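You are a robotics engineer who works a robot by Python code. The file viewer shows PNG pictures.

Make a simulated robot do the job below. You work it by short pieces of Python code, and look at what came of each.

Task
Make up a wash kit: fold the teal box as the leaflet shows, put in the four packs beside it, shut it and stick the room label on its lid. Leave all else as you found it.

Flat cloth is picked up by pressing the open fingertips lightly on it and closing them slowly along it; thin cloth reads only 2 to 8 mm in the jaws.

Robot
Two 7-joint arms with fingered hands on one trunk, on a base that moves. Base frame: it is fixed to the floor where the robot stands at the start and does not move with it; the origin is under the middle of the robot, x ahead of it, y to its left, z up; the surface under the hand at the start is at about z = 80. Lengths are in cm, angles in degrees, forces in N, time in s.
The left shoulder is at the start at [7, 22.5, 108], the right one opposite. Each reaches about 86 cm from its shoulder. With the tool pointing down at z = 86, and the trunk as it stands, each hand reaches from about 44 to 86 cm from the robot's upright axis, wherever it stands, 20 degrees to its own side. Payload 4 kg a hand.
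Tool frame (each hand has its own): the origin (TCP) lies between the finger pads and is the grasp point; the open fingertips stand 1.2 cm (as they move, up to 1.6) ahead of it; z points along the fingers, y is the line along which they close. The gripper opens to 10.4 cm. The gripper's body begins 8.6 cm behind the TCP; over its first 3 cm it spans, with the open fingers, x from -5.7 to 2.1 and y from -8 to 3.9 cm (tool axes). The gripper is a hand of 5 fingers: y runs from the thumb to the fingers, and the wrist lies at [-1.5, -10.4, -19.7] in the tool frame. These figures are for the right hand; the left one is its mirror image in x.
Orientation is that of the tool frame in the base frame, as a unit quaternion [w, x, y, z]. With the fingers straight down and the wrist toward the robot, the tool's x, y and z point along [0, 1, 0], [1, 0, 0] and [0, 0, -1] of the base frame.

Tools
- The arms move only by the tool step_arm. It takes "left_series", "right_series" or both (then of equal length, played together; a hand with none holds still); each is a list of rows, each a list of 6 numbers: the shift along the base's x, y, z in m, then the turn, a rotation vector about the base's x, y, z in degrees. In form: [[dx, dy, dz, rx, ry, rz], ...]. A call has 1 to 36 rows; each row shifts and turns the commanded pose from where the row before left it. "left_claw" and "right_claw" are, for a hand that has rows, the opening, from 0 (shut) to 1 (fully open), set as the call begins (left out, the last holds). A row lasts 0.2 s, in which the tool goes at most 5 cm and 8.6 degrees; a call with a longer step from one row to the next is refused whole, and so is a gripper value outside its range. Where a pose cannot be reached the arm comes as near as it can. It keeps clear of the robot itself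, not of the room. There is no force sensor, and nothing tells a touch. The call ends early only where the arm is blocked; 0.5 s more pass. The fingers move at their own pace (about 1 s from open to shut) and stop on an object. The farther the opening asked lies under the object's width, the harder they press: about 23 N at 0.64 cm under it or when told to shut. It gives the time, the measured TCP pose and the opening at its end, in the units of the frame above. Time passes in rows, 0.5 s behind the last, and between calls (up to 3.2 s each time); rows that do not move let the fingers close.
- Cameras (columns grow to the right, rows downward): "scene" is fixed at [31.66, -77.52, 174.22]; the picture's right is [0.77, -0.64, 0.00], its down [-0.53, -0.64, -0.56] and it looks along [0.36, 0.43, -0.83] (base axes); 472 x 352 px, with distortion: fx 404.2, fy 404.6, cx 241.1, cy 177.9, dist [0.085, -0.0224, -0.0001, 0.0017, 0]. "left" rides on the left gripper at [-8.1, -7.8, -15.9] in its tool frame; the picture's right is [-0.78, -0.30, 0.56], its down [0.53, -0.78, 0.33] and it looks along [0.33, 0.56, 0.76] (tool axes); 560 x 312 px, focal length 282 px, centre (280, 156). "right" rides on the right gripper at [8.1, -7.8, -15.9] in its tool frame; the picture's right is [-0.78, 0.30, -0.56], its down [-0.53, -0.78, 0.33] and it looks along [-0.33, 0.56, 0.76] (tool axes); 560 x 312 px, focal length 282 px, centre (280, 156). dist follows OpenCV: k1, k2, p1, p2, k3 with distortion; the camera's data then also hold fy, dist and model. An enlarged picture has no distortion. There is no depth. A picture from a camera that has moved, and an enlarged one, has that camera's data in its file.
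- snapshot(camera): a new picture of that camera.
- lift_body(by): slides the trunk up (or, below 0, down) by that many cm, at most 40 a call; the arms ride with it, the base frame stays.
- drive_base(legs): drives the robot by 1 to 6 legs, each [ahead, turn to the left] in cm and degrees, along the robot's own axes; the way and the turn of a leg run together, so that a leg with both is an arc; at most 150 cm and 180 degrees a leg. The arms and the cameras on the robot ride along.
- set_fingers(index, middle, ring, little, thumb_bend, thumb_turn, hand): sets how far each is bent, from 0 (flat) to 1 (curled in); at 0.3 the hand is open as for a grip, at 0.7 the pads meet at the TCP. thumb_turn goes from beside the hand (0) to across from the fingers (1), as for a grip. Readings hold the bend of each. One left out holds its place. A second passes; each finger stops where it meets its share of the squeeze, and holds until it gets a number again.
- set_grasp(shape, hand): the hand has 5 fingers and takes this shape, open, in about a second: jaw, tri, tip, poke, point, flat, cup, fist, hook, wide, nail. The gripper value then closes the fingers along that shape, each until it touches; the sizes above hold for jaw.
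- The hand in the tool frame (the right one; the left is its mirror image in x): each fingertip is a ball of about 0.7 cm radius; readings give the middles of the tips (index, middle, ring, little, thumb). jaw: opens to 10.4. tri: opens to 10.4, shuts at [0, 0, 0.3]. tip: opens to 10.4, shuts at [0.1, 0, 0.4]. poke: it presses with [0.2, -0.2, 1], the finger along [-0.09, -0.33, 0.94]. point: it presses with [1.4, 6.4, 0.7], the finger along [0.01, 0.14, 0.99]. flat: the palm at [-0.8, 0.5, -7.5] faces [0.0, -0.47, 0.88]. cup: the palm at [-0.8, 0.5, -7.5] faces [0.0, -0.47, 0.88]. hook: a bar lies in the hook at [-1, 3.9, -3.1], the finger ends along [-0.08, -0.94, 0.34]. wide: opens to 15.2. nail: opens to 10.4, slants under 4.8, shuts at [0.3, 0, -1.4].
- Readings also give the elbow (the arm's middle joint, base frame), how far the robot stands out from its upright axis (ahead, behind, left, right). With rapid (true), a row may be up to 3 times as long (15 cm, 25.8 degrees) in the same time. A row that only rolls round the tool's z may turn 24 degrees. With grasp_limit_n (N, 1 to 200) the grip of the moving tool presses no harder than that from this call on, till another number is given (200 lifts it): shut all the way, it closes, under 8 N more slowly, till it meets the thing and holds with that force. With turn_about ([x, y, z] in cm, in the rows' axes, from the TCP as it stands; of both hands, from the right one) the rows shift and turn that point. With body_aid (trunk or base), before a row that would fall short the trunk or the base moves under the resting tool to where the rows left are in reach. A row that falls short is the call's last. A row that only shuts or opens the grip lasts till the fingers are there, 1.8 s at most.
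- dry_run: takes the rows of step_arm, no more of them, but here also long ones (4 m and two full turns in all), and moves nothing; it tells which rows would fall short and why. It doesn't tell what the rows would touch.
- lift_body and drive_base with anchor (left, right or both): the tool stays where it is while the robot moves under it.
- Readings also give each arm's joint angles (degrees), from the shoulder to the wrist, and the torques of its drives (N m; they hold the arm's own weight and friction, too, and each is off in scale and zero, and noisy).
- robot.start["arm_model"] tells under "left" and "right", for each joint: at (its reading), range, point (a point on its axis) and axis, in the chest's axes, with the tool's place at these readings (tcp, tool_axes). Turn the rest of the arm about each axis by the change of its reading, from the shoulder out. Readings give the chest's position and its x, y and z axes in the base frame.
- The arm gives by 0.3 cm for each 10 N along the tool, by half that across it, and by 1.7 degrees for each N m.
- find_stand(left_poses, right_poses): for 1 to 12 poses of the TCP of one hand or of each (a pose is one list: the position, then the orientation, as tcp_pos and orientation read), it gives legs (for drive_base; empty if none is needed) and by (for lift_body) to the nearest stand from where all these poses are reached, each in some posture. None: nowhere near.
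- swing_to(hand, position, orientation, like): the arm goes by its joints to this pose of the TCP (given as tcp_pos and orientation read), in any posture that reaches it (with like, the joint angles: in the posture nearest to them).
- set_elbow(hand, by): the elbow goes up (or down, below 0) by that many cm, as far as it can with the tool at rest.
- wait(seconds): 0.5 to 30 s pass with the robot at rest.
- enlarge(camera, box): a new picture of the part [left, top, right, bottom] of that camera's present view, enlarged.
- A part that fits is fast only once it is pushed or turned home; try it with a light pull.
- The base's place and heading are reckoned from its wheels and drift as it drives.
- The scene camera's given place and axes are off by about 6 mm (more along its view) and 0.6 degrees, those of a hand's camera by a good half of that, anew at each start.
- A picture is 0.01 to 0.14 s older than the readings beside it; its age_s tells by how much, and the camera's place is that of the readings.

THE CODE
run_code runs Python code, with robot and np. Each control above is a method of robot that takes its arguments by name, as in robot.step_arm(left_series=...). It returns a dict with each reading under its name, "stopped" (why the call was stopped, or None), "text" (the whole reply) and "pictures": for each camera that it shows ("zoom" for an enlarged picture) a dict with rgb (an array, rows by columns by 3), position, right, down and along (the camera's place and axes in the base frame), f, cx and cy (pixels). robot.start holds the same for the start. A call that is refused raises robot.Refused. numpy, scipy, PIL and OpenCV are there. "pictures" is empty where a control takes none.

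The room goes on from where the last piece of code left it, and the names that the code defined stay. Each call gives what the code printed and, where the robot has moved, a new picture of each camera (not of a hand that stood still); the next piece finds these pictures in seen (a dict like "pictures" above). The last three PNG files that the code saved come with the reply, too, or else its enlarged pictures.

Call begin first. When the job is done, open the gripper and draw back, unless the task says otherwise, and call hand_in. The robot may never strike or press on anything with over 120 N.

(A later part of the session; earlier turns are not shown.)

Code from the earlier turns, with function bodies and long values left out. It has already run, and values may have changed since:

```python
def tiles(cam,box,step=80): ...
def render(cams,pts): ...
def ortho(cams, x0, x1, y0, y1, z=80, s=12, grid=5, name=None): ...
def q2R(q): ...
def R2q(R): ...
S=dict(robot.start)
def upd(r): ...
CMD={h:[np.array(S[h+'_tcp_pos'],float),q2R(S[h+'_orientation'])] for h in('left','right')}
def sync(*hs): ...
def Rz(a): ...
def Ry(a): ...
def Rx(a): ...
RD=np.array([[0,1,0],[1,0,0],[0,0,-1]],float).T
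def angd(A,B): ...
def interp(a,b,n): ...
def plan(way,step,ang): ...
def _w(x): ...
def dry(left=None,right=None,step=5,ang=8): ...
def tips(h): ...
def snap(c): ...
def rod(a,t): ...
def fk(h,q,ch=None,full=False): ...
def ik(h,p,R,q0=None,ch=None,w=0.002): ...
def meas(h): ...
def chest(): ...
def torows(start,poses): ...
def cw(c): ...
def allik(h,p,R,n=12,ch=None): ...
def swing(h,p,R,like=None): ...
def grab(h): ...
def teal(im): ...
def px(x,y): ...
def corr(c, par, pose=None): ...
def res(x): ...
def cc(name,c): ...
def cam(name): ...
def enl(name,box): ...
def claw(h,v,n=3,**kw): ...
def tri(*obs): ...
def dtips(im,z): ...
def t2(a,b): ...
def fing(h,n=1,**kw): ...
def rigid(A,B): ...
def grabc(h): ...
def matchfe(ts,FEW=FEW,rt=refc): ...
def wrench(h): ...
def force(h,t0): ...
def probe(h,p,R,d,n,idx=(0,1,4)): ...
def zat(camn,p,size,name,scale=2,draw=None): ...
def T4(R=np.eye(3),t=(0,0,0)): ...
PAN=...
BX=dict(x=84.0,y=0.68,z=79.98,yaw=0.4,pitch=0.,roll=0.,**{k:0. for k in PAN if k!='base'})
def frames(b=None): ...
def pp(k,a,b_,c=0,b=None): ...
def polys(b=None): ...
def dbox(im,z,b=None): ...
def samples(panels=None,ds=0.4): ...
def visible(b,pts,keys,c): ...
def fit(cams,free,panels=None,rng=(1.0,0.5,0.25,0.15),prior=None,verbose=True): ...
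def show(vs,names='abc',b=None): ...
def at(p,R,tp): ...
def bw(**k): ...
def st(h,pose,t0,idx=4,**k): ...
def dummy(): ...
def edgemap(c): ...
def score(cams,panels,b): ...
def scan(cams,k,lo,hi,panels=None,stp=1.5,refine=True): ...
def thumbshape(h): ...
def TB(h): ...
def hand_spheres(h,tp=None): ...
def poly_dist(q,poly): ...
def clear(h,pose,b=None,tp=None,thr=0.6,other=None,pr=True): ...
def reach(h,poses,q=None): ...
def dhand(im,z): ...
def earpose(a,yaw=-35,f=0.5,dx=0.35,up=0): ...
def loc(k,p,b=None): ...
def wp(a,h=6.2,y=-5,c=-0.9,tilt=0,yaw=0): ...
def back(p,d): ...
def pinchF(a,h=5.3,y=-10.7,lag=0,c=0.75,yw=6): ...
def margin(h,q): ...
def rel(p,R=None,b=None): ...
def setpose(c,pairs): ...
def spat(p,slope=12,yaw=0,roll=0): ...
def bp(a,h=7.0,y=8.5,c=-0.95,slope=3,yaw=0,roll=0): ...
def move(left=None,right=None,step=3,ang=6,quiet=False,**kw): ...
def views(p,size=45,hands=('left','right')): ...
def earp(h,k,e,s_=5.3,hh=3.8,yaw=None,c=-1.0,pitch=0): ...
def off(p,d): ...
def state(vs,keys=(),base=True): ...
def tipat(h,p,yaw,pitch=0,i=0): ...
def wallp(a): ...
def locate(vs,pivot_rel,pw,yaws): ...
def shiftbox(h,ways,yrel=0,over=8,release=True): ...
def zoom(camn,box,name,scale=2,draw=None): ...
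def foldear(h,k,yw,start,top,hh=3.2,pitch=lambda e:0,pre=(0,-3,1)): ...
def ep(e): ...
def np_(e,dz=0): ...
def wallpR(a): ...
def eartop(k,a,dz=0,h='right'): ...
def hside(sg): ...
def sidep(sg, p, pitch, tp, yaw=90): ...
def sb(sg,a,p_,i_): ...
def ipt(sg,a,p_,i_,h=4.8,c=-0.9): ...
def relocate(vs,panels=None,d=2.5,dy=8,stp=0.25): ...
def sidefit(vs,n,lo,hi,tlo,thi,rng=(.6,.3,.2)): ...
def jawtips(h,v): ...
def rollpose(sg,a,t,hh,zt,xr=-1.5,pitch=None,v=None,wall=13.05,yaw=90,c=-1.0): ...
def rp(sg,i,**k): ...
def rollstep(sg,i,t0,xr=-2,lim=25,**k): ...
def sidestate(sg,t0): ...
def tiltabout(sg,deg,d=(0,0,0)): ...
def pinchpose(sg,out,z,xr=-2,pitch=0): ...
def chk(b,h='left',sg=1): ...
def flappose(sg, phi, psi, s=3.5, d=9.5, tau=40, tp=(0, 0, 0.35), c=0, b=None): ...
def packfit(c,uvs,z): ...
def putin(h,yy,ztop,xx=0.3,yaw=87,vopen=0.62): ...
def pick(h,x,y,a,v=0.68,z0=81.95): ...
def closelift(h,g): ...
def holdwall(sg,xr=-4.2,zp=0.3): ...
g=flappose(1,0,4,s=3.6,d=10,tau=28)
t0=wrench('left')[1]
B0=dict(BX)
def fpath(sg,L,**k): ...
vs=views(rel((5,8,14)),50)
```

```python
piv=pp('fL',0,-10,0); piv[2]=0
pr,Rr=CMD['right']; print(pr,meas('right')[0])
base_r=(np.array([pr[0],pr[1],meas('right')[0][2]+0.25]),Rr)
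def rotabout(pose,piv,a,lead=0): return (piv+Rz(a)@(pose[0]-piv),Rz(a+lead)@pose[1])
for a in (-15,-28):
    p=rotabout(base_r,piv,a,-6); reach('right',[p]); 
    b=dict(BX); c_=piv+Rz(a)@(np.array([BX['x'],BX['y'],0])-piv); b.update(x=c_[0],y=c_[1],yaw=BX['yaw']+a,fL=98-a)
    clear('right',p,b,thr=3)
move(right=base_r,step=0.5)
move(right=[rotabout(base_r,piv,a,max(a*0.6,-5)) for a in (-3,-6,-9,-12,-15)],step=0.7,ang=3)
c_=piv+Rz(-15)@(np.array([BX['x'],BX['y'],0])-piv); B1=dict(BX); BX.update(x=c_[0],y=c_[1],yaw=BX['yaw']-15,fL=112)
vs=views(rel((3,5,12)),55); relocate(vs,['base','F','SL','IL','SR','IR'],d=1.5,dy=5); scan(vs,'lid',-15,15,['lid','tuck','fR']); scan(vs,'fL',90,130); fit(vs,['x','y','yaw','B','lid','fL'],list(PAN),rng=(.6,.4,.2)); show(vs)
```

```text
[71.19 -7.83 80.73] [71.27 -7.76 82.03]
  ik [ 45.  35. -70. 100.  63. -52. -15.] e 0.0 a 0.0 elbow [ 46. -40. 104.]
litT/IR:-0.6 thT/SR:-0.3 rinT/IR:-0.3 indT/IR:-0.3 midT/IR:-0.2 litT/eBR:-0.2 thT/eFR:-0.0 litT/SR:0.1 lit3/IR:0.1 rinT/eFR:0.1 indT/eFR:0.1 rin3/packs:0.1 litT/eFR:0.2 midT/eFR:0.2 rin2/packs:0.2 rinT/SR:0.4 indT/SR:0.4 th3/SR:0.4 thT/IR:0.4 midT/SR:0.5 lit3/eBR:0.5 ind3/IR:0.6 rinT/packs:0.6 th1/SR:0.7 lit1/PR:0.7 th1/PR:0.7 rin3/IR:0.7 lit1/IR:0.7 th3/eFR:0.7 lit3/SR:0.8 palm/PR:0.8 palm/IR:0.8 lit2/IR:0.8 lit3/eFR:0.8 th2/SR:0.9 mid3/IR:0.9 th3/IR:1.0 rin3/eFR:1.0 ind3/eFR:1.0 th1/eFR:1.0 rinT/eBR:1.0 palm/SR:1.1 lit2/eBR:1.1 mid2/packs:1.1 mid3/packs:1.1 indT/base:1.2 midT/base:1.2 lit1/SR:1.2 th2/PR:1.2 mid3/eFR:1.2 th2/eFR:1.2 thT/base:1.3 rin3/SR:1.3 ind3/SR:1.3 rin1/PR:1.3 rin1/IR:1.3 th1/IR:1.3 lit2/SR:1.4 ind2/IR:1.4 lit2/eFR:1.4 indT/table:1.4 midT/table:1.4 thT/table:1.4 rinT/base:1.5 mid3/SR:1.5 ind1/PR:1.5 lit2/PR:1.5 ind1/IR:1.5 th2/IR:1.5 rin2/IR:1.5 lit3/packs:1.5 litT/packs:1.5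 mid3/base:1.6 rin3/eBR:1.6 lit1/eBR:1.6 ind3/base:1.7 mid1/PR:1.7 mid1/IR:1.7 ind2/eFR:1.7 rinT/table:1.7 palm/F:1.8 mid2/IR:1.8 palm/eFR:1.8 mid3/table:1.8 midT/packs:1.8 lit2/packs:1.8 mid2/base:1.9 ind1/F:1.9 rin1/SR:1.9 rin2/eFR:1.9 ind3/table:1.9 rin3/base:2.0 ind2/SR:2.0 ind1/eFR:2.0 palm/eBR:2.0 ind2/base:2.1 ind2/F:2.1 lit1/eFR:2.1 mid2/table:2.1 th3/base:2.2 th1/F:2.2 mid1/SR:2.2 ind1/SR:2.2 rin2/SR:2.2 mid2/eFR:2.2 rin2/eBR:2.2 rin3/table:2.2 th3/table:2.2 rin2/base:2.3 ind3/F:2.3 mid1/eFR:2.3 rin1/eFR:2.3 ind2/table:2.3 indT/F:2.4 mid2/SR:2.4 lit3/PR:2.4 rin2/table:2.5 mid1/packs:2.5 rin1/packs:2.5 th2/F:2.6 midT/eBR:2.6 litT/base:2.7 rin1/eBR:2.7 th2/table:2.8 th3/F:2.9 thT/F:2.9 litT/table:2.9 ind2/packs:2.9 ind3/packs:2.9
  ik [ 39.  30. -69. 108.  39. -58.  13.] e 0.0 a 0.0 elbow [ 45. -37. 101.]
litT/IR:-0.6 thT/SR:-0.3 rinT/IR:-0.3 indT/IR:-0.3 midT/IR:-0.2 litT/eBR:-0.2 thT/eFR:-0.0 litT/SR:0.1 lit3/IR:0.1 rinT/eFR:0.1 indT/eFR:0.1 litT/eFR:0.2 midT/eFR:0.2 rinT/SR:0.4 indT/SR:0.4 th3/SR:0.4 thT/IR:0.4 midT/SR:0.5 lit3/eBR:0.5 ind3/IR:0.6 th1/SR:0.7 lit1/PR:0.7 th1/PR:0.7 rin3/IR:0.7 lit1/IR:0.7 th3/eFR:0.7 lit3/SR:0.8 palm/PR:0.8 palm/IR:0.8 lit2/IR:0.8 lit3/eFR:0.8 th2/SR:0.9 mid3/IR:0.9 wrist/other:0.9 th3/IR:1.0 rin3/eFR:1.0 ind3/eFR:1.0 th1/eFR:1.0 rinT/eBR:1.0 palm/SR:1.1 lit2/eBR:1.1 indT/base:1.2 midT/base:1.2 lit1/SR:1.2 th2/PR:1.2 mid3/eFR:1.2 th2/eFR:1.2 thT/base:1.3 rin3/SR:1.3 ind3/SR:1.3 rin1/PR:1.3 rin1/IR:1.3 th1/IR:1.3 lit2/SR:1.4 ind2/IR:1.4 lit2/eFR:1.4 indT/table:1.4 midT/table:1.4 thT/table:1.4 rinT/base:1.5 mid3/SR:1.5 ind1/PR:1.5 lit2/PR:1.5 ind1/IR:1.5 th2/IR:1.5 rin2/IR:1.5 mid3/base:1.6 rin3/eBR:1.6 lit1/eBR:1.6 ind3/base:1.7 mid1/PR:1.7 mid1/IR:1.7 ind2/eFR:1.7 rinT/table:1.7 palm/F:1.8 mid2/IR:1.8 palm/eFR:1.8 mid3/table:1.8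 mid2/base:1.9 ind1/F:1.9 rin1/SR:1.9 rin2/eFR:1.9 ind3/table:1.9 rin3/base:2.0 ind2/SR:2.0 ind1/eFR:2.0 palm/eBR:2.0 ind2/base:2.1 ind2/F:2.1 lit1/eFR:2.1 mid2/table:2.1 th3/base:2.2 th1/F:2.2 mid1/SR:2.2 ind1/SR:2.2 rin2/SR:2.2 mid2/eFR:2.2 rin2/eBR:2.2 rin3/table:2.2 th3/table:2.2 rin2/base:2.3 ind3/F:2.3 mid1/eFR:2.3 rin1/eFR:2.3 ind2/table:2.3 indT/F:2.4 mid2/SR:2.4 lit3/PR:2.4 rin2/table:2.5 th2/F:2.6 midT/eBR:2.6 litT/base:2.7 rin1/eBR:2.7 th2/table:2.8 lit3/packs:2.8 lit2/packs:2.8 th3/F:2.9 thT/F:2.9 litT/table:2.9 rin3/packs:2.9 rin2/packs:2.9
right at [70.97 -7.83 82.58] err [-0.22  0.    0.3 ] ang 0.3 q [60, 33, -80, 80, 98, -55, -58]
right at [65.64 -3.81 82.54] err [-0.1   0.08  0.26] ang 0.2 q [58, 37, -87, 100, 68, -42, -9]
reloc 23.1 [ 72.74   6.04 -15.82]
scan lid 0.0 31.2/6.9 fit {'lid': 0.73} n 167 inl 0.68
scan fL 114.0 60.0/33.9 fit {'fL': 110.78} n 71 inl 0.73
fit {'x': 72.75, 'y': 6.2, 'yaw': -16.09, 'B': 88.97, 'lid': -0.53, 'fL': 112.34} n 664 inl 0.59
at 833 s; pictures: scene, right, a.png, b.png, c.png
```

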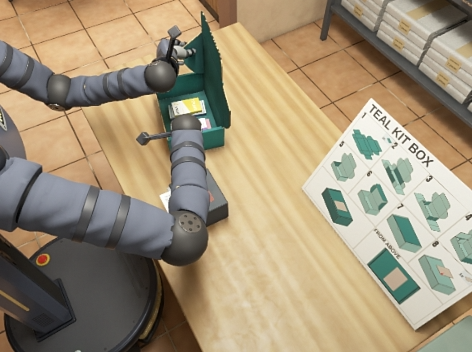

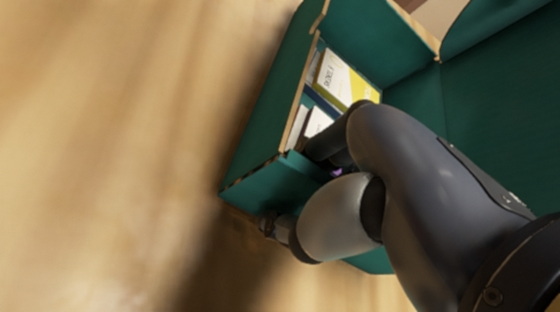

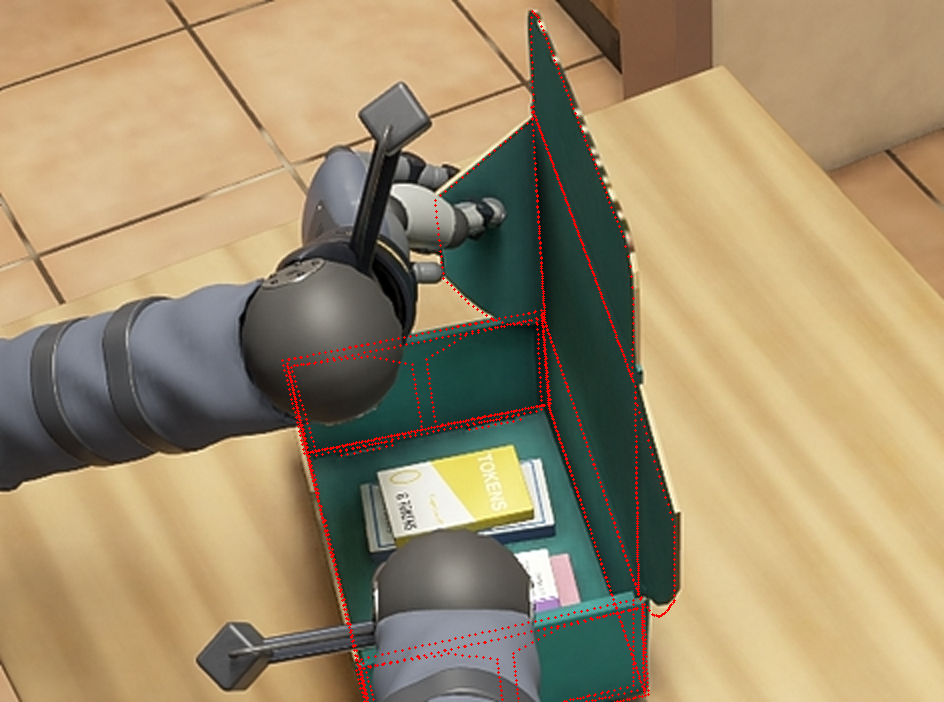

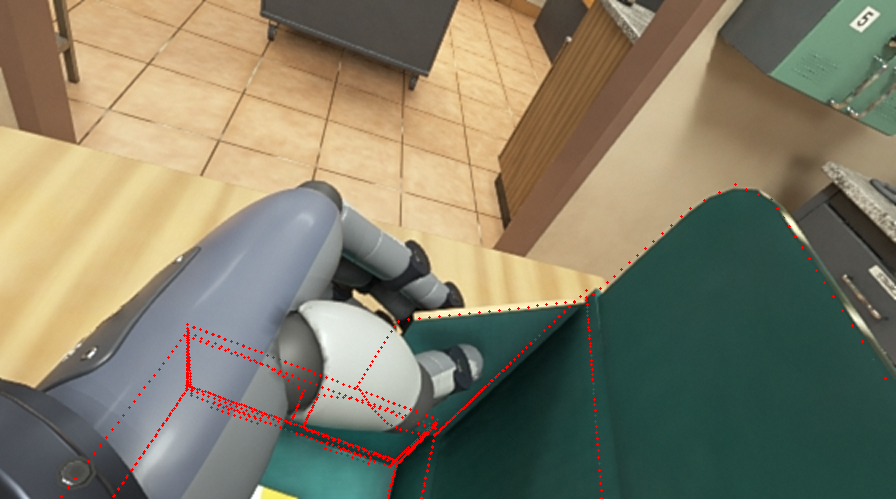

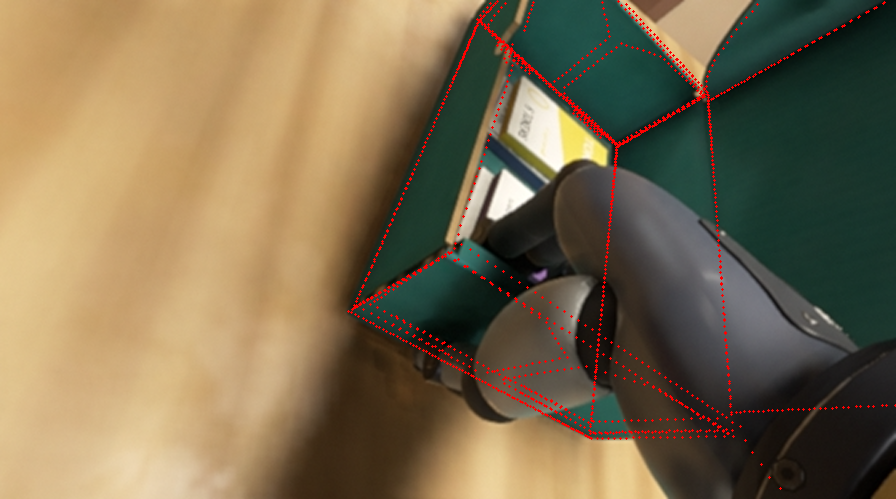

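```python
def armgap(ql=None,qr=None):
    o={}
    for h,q in (('left',ql),('right',qr)):
        p,R,J,AX=fk(h,S[h+'_joint angles'] if q is None else q,None,True); w=p+R@np.array([-1.5 if h=='right' else 1.5,-10.4,-19.7])
        o[h]=np.array([J[3]+(w-J[3])*t for t in np.linspace(0,1,12)])
    return np.linalg.norm(o['left'][:,None]-o['right'][None],axis=-1).min()
p=rotabout(base_r,piv,-29,-3); q,_,_=ik('right',*p); print(armgap(),armgap(None,q))
base_r=(base_r[0]-[0,0,0.3],base_r[1])
move(right=[rotabout(base_r,piv,a,-3) for a in (-18,-21,-24,-27,-29)],step=0.7,ang=3)
c_=piv+Rz(-14)@(np.array([BX['x'],BX['y'],0])-piv); BX.update(x=c_[0],y=c_[1],yaw=BX['yaw']-13,fL=125)
vs=views(rel((3,5,12)),55); relocate(vs,['base','F','SL','IL','SR','IR'],d=1.5,dy=5); scan(vs,'lid',-15,15,['lid','tuck','fR']); scan(vs,'fL',105,140); fit(vs,['x','y','yaw','B','lid','fL'],list(PAN),rng=(.6,.4,.2)); show(vs)
```

```text
14.923571636839227 12.329435520484175
right at [61.78  1.09 82.27] err [0.04 0.14 0.29] ang 0.4 q [50, 32, -84, 108, 41, -51, 21]
reloc 17.9 [ 70.98   8.79 -28.49]
scan lid -1.5 38.7/9.4 fit {'lid': -1.47} n 174 inl 0.70
scan fL 126.0 47.1/27.5 fit {'fL': 124.38} n 53 inl 0.74
fit {'x': 70.93, 'y': 8.91, 'yaw': -29.21, 'B': 85.91, 'lid': 2.13, 'fL': 121.19} n 680 inl 0.60
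at 835 s; pictures: scene, right, a.png, b.png, c.png
```

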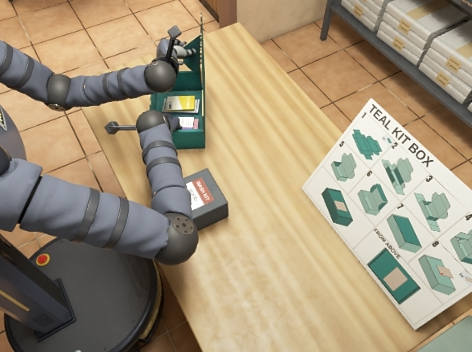

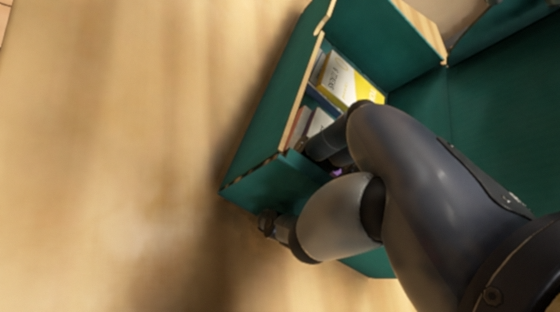

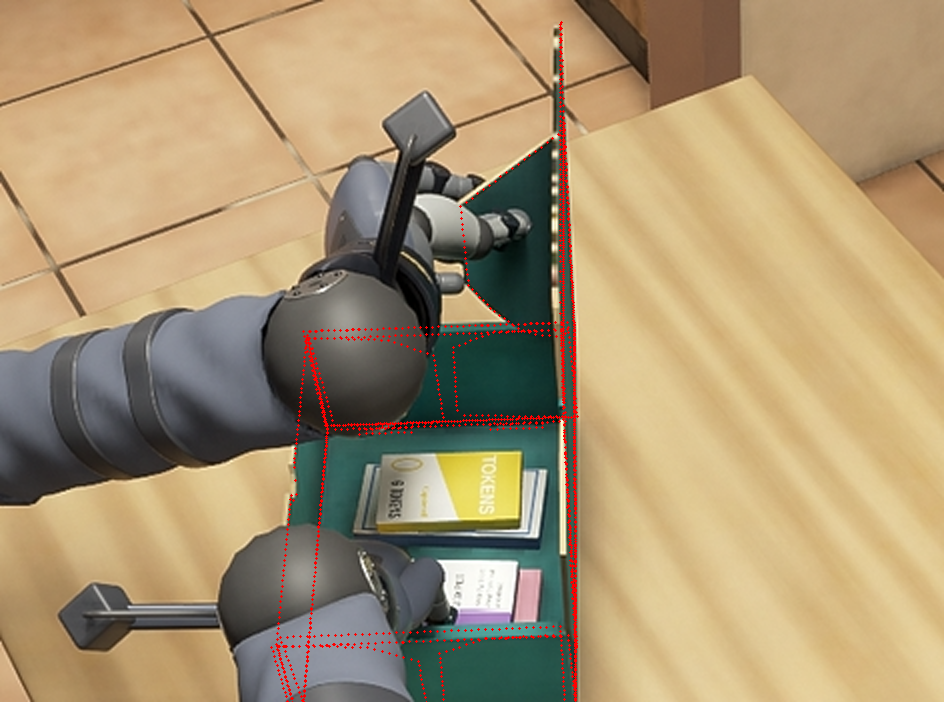

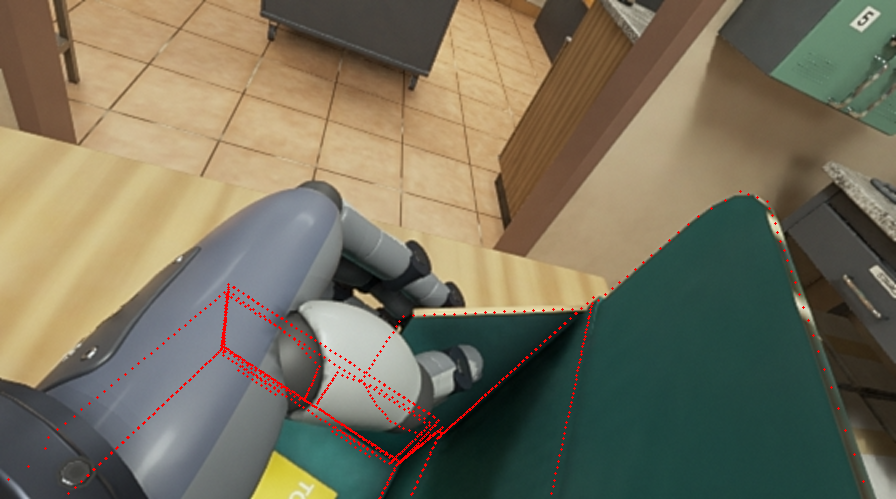

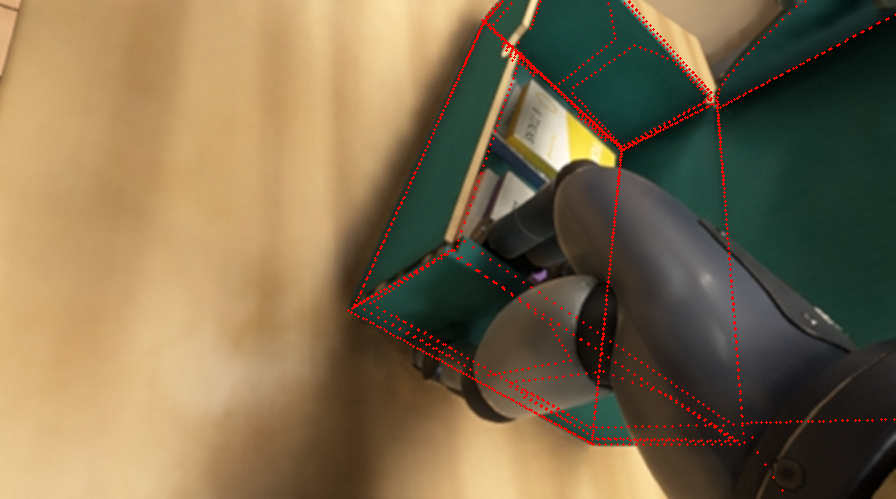

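```python
claw('left',0,n=2,grasp_limit_n=24)
p=fpath(1,[(102,105)]); q,_,_=ik('left',*p[0]); print(q,armgap(q))
move(left=p,step=0.3,ang=2)
vs=views(rel((3,5,12)),55); fit(vs,['x','y','yaw','B','lid','fL'],list(PAN),rng=(.8,.4,.2)); show(vs[:1],'a')
claw('left',0,n=1,grasp_limit_n=8)
move(left=fpath(1,[(90,94),(80,83),(70,72),(62,62)]),step=0.8,ang=3.5)
claw('left',0.3,n=4)
vs=views(rel((3,5,12)),55); scan(vs,'fL',70,110); fit(vs,['x','y','yaw','B','lid','fL'],list(PAN),rng=(.8,.4,.2)); show(vs[:2],'bc')
print(np.array([loc('fL',t) for t in tips('left')]))
```

```text
[  25.11  -11.14  -30.38   87.82  -64.91 -100.24  137.42] 11.26198291887988
left at [79.71 14.15 97.87] err [ 0.08  0.11 -0.01] ang 0.2 q [32, -2, -42, 88, -51, -110, 144]
fit {'x': 70.9, 'y': 8.9, 'yaw': -29.34, 'B': 85.66, 'lid': 3.11, 'fL': 125.93} n 640 inl 0.59
left at [80.23 17.02 97.66] err [ 0.27  0.31 -0.2 ] ang 0.4 q [22, 28, -37, 114, -18, -75, 128]
scan fL 109.0 16.4/8.8 fit {'fL': 109.84} n 17 inl 0.53
fit {'x': 70.93, 'y': 8.7, 'yaw': -31.05, 'B': 81.54, 'lid': 8.01, 'fL': 96.77} n 515 inl 0.53
[[  4.32 -10.57  -3.5 ]
 [  5.22  -9.04  -3.61]
 [  6.42  -7.72  -3.7 ]
 [  8.05  -7.03  -3.95]
 [  4.93 -10.18   1.09]]
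at 844 s; pictures: scene, left, a.png, b.png, c.png
```

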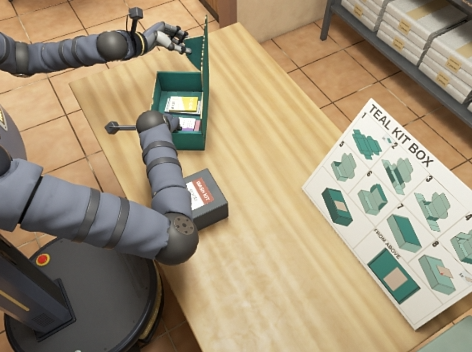

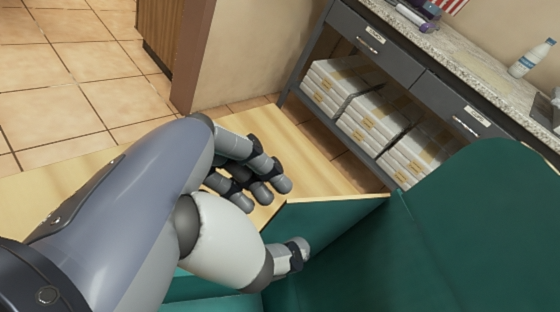

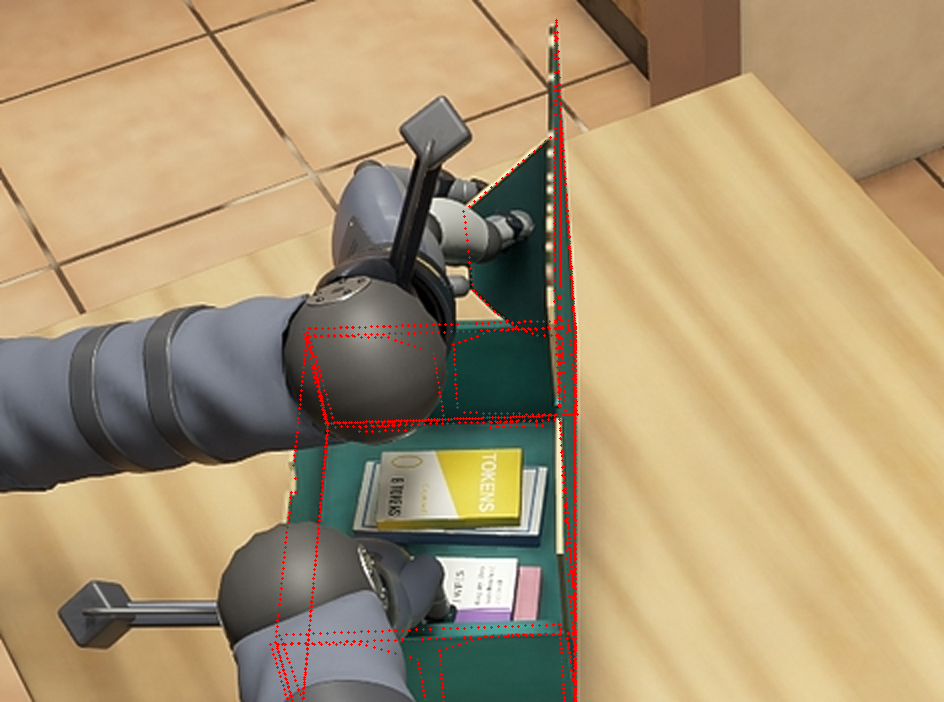

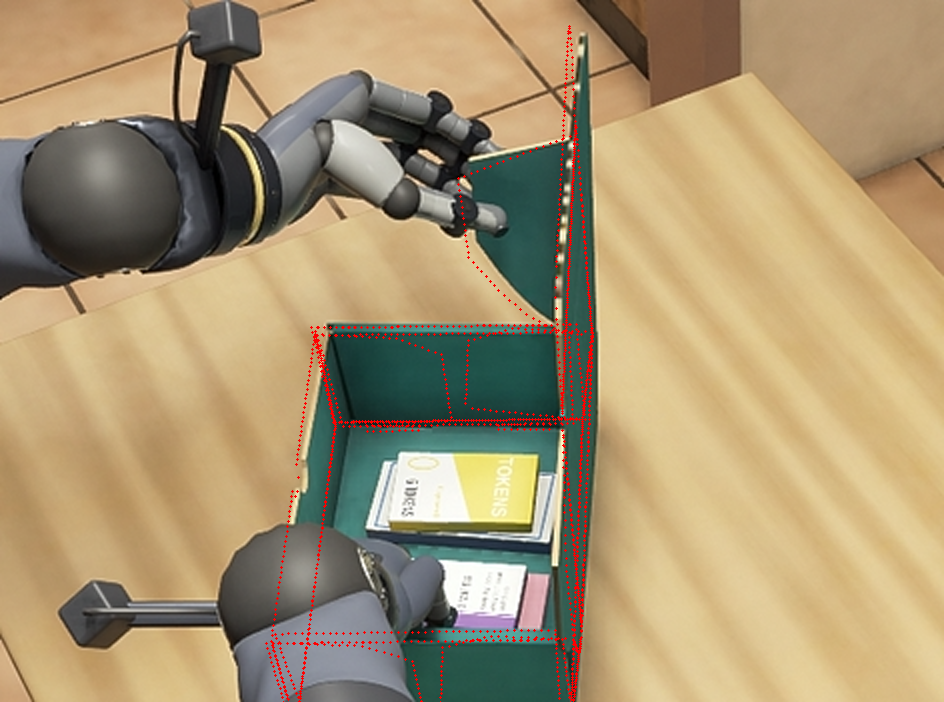

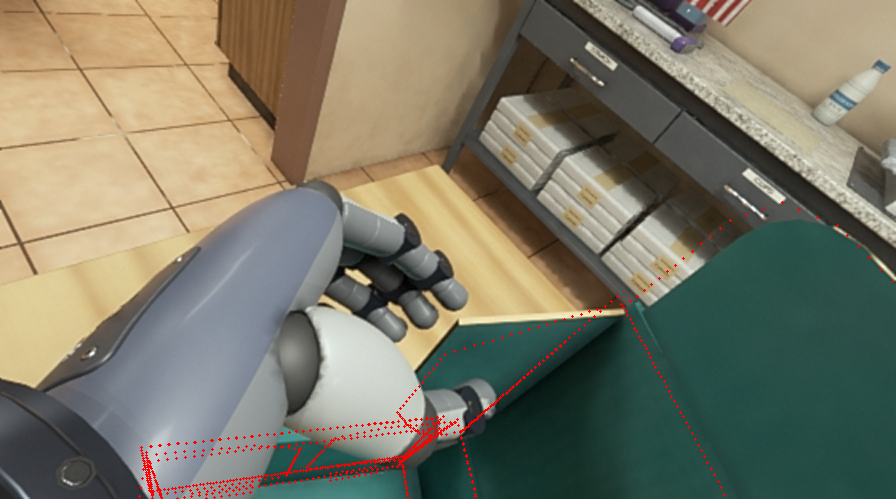

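```python
def refit(vs,scans=(),d=1.5,dy=4,free=('B','lid')):
    relocate(vs,['base','F','SL','IL','SR','IR'],d=d,dy=dy,stp=0.15)
    fit(vs,['x','y','yaw'],['base','F','SL','IL','SR','IR','PL','PR'],rng=(.4,.2),verbose=False)
    for k,lo,hi,pn in scans: scan(vs,k,lo,hi,pn,refine=False)
    fit(vs,['x','y','yaw']+list(free),[k for k in PAN if k[0]!='e'],rng=(.4,.25,.15))
BX.update(B=88,lid=-2,F=89.5)
refit(vs,[('lid',-12,12,['lid','tuck']),('fL',65,105,None)],free=('B','lid','fL','tuck')); show(vs)
print(np.array([loc('fL',t) for t in tips('left')]))
```

```text
reloc 29.7 [ 71.53   8.25 -31.85]
scan lid -1.5 43.9/12.8 
scan fL 89.0 65.0/27.2 
fit {'x': 71.42, 'y': 8.4, 'yaw': -32.95, 'B': 87.2, 'lid': 0.12, 'fL': 87.33, 'tuck': -0.91} n 821 inl 0.71
[[  5.54 -10.29  -2.83]
 [  6.38  -8.73  -2.77]
 [  7.52  -7.37  -2.62]
 [  9.15  -6.61  -2.55]
 [  5.22  -9.91   1.79]]
at 844 s; pictures: a.png, b.png, c.png
```

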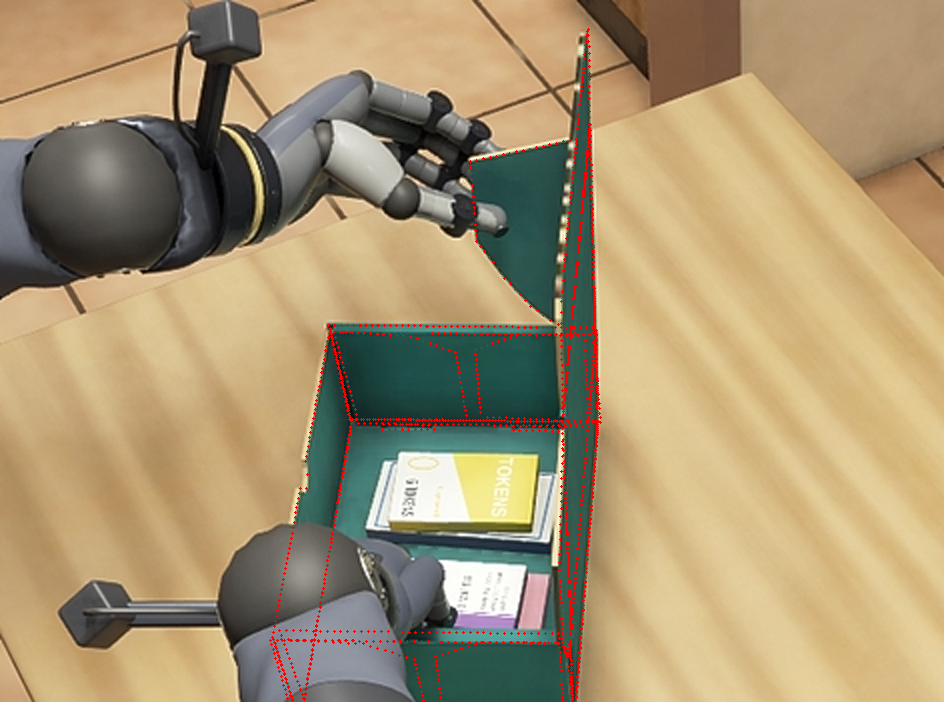

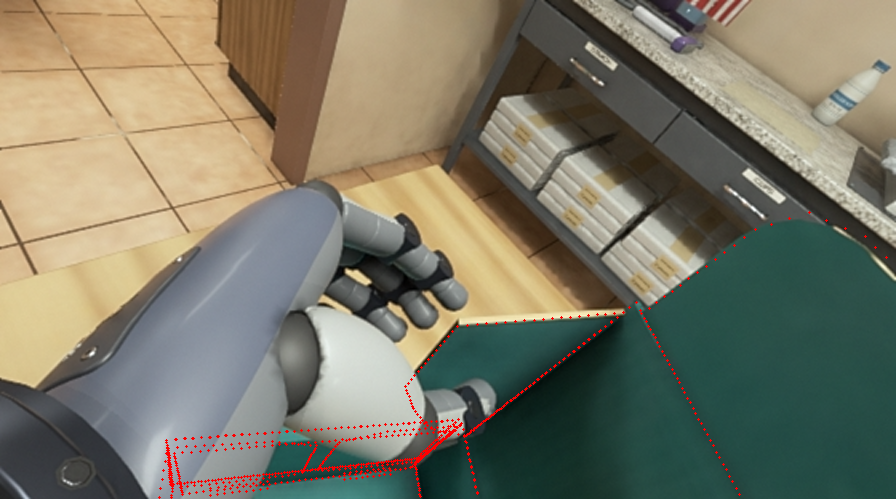

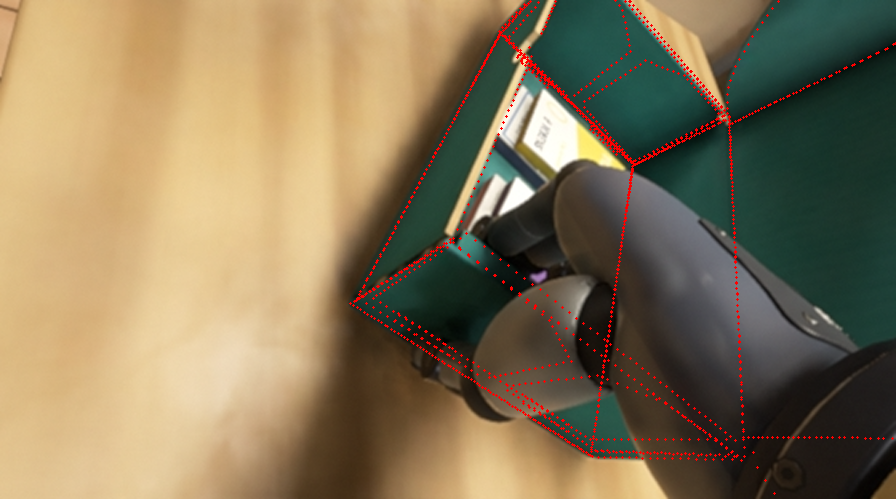

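```python
B0=dict(BX); t0r=wrench('right')[1]
print(armgap())
for tau in (28,33):
  for s_,d_ in ((3.6,10),(3.6,11.5)):
    p=flappose(1,131,138,s=s_,d=d_,tau=tau,b=B0); q=np.array(S['left_joint angles'])
    for a in (100,115): q,_,_=ik('left',*flappose(1,a,a+5,s=s_,d=d_,tau=tau,b=B0),q)
    q,e,a=ik('left',*p,q); pr=CMD['right']; pr2=(pr[0],pr[1]@Rx(8)); pr3=(pr[0],pr[1]@Rx(-8))
    print(tau,d_,np.round(q),round(e,2),round(armgap(q),1),round(armgap(q,ik('right',*pr2)[0]),1),round(armgap(q,ik('right',*pr3)[0]),1))
    clear('left',p,bw(fL=131),tp=jawtips('left',0),thr=0.8)
print(meas('right')[0]-CMD['right'][0], np.array([loc('base',t) for t in tips('right')]))
```

```text
24.9981311918482
28 10 [  27.  -12.  -32.   83.  -65. -100.  139.] 0.0 10.4 7.5 13.5
rinT/fL:-0.2 midT/fL:-0.1 indT/fL:-0.0 thT/fL:0.0 litT/fL:-0.0 wrist/other:-0.0 rin3/fL:0.7 ind3/fL:0.8 th3/fL:0.8
28 11.5 [  28.  -13.  -32.   85.  -65. -101.  137.] 0.0 10.7 7.8 13.9
rinT/fL:-0.2 midT/fL:-0.1 indT/fL:-0.0 thT/fL:0.0 litT/fL:-0.0 wrist/other:0.6 rin3/fL:0.7 ind3/fL:0.8 th3/fL:0.8
33 10 [  29.  -13.  -30.   83.  -63. -103.  134.] 0.0 11.1 8.2 14.3
rinT/fL:-0.2 midT/fL:-0.1 indT/fL:-0.0 thT/fL:0.0 litT/fL:0.1 rin3/fL:0.7 ind3/fL:0.8 th3/fL:0.8
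33 11.5 [  30.  -13.  -30.   84.  -63. -104.  132.] 0.0 11.6 8.7 14.9
rinT/fL:-0.2 midT/fL:-0.1 indT/fL:-0.0 thT/fL:0.0 litT/fL:0.1 rin3/fL:0.7 ind3/fL:0.8 th3/fL:0.8
[-0.15  0.09  0.22] [[ -5.07 -10.71   1.94]
 [ -3.21 -10.77   1.95]
 [ -1.53 -10.49   2.3 ]
 [ -0.11 -10.65   3.38]
 [ -4.29 -12.66   1.91]]
at 844 s; pictures: none, as the robot has not moved
```

```python
pr=CMD['right']; move(right=(pr[0]+[0,0,-0.7],pr[1]@Rx(-5)),step=0.3,ang=2)
vs=views(rel((3,5,12)),55); refit(vs,free=('B','lid','fL')); B0=dict(BX)
K=dict(d=10.7,tau=32)
move(left=fpath(1,[(BX['fL'],BX['fL'])],**K),step=0.8,ang=3)
claw('left',0,n=5,grasp_limit_n=22)
move(left=fpath(1,[(97,103),(108,116),(119,127),(131,138)],**K),step=0.7,ang=3); print(armgap())
vs=views(rel((3,5,12)),55); refit(vs,[('lid',-12,12,['lid','tuck']),('fL',115,145,None)],free=('B','lid','fL')); show(vs)
```

```text
right at [61.7   1.04 82.03] err [-0.05  0.09  0.75] ang 0.2 q [48, 34, -83, 109, 38, -45, 21]
reloc 31.7 [ 71.42   8.25 -32.95]
fit {'x': 71.33, 'y': 8.35, 'yaw': -33.54, 'B': 87.09, 'lid': 0.17, 'fL': 87.37} n 807 inl 0.69
left at [81.49 15.13 98.55] err [ 0.06  0.   -0.08] ang 0.4 q [27, 29, -38, 112, -7, -72, 119]
left at [80.98 12.39 98.72] err [0.27 0.1  0.14] ang 0.6 q [38, -2, -46, 84, -44, -114, 143]
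14.403745608715065
reloc 19.1 [ 71.48   8.35 -31.94]
scan lid 0.0 43.4/13.7 
scan fL 136.0 44.2/31.1 
fit {'x': 71.59, 'y': 8.46, 'yaw': -33.02, 'B': 87.78, 'lid': -0.87, 'fL': 133.75} n 661 inl 0.74
at 854 s; pictures: scene, right, left, a.png, b.png, c.png
```

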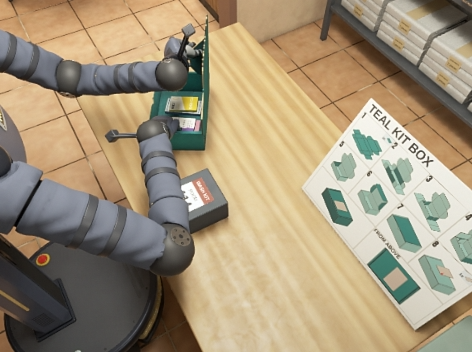

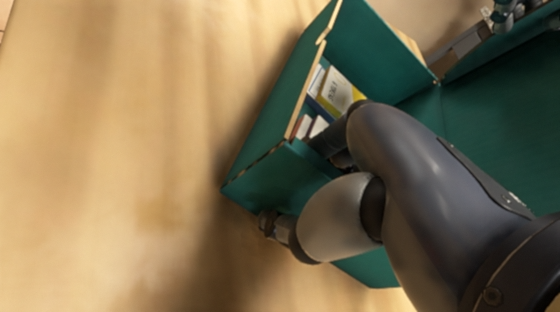

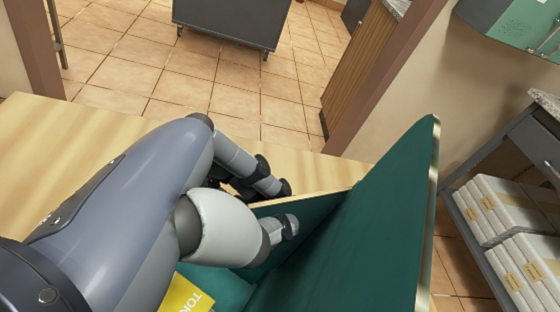

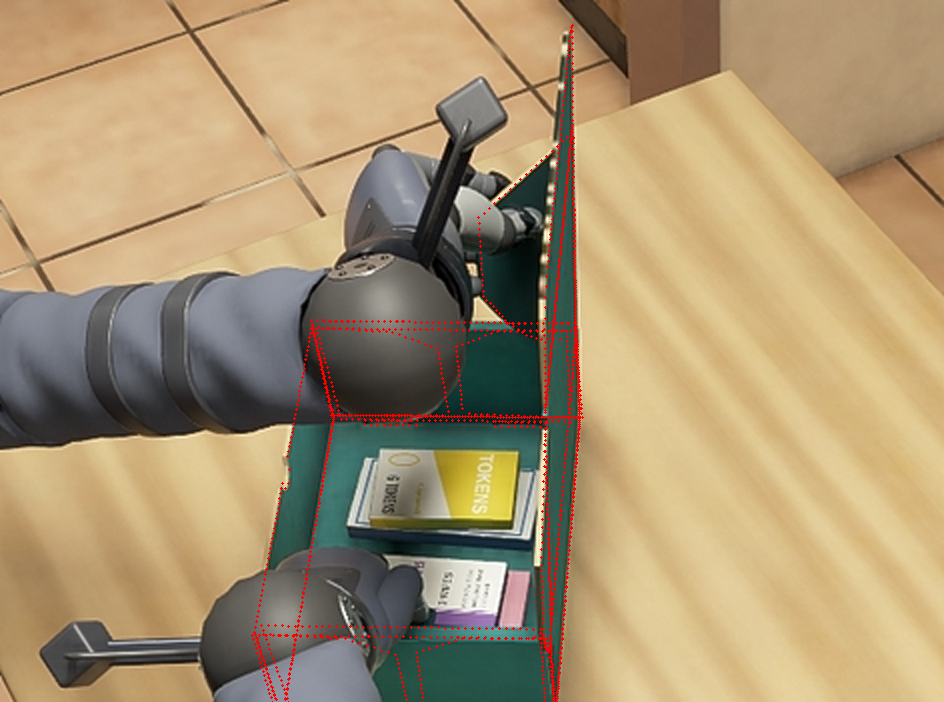

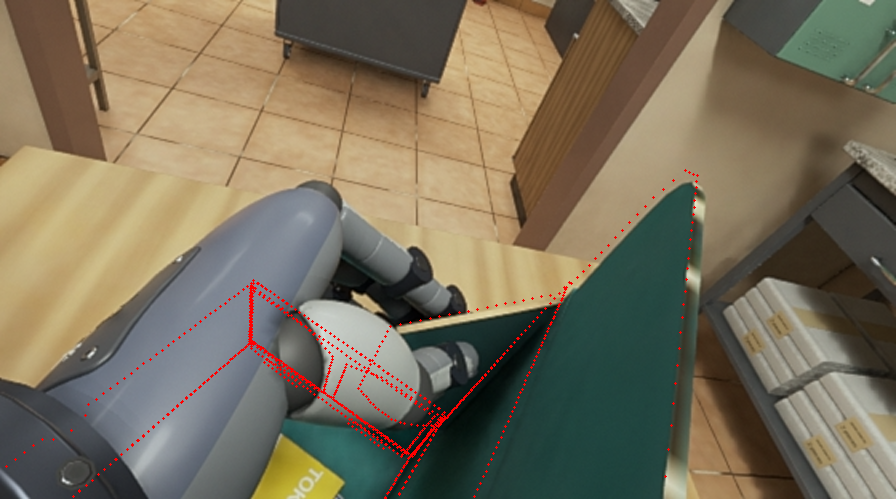

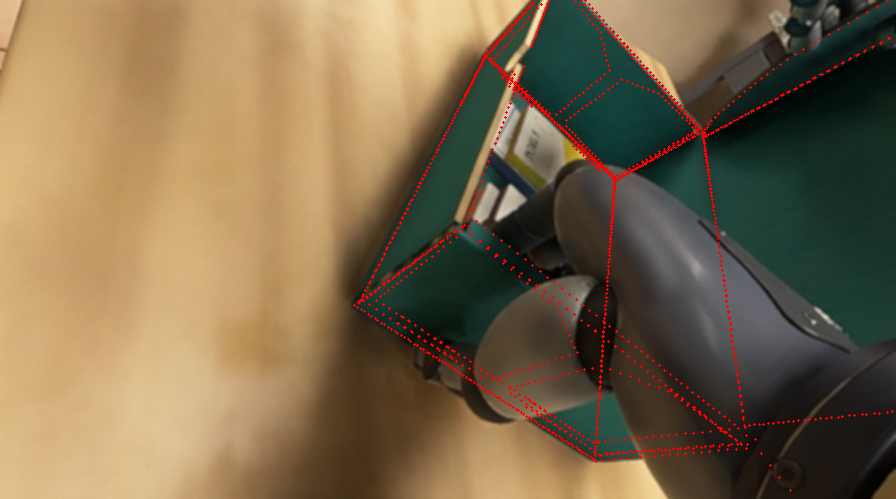

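```python
claw('left',0,n=1,grasp_limit_n=8)
move(left=fpath(1,[(120,124),(108,110),(96,96)],**K),step=0.8,ang=3.5)
claw('left',0.3,n=4)
p=CMD['left']; move(left=back(p,6),step=1.5)
vs=views(rel((3,5,12)),55); refit(vs,[('lid',-12,12,['lid','tuck']),('fL',75,115,None)],free=('B','lid','fL')); show(vs)
```

```text
left at [81.2  14.76 98.58] err [ 0.08  0.13 -0.05] ang 0.3 q [29, 25, -41, 112, -15, -81, 125]
left at [ 76.78  17.29 101.93] err [ 0.04  0.4  -0.12] ang 0.2 q [26, 30, -38, 124, -12, -88, 123]
reloc 31.1 [ 71.59   8.31 -32.22]
scan lid -1.5 49.7/16.1 
scan fL 102.0 61.0/36.9 
fit {'x': 71.49, 'y': 8.34, 'yaw': -33.05, 'B': 87.99, 'lid': -1.47, 'fL': 99.37} n 850 inl 0.73
at 861 s; pictures: scene, left, a.png, b.png, c.png
```

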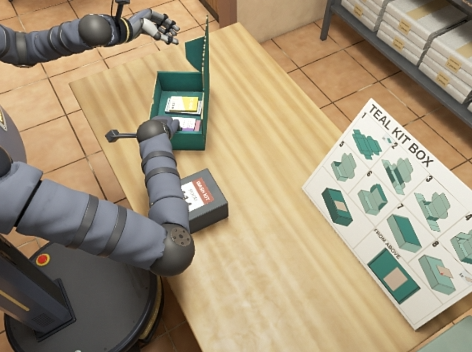

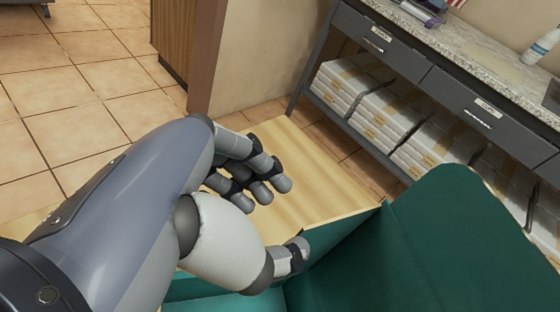

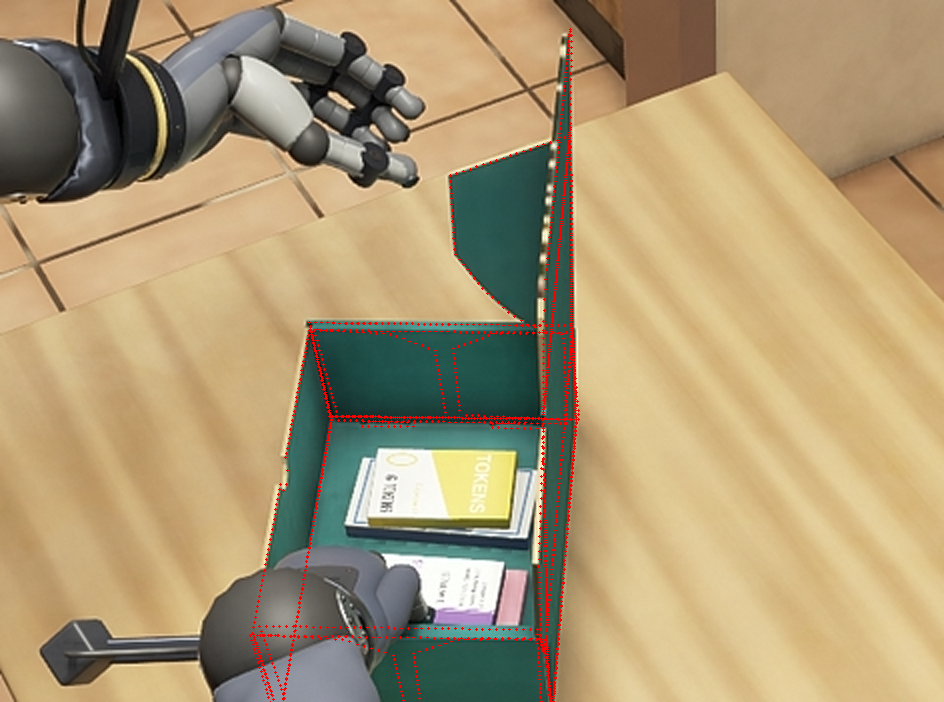

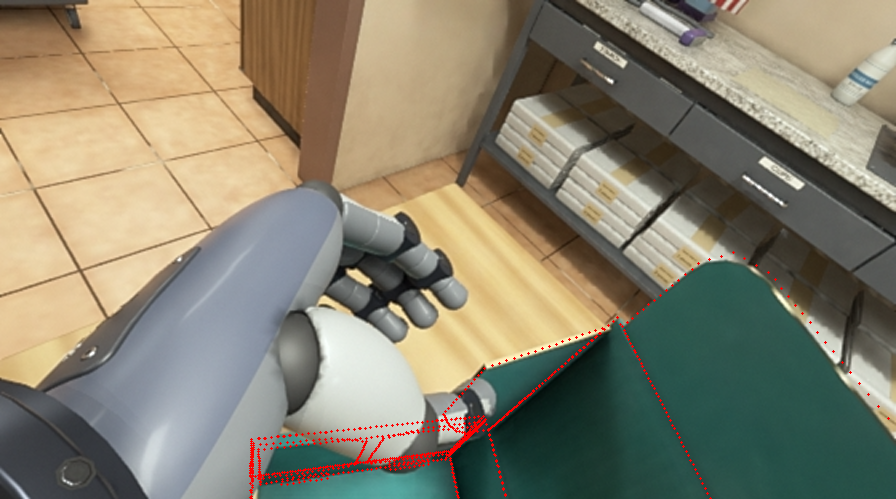

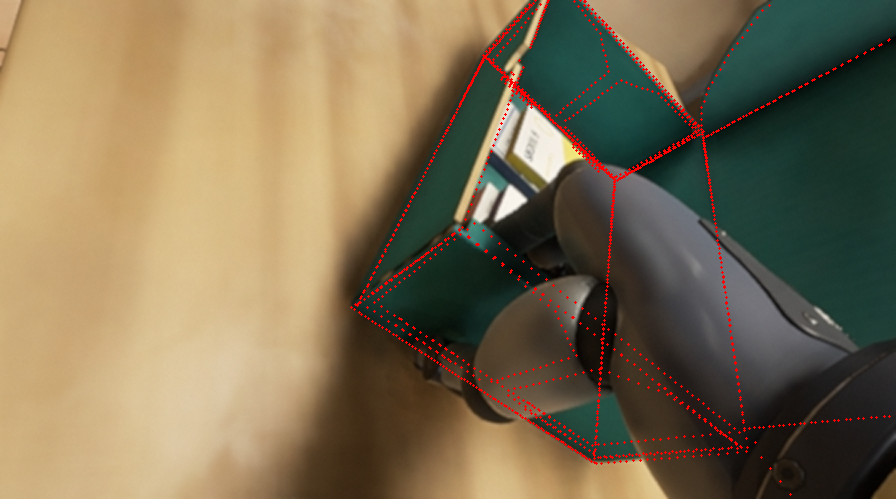

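```python
p,R=CMD['left']
move(left=[(p+[-3,6,3],R),(np.array([68,27,100.]),Rz(-55)@Ry(-25)@RD)],step=3,ang=7)
def wallshift(sg,ways,xr=-4.2,z=2.2,over=4,lift=0.0):
    h=hside(sg); old=dict(BX); w=[]
    for a,b_,c_ in [(BX['x'],BX['y'],BX['yaw'])]+ways:
        BX.update(x=a,y=b_,yaw=c_); w.append(pinchpose(sg,11.8,z,xr=xr))
    d=ways[-1][2]-old['yaw']
    w+=[(w[-1][0],Rz(np.sign(d)*over)@w[-1][1]),w[-1]]
    return move(**{h:w},step=0.9,ang=2.5)
print(loc('base',CMD['right'][0]),loc('base',meas('right')[0]))
wallshift(-1,[(73,5.5,-15),(75.1,1.3,8)],z=2.05)
vs=views(rel((0,0,10)),60); refit(vs,d=2,dy=6,free=('B','lid','fL','fR','tuck')); show(vs)
```

```text
left at [68.01 27.37 99.86] err [ 0.01  0.37 -0.14] ang 0.3 q [18, 77, -27, 110, 121, -37, -54]
[ -4.14 -11.51   1.3 ] [ -4.22 -11.41   2.  ]
right at [ 72.37 -10.86  82.84] err [-0.22  0.11  0.46] ang 0.2 q [61, 33, -80, 73, 105, -61, -71]
reloc 27.1 [76.25  0.65  2.  ]
fit {'x': 76.33, 'y': 0.99, 'yaw': 2.28, 'B': 86.26, 'lid': 2.0, 'fL': 95.74, 'fR': -2.23, 'tuck': -2.77} n 840 inl 0.70
at 872 s; pictures: scene, right, left, a.png, b.png, c.png
```

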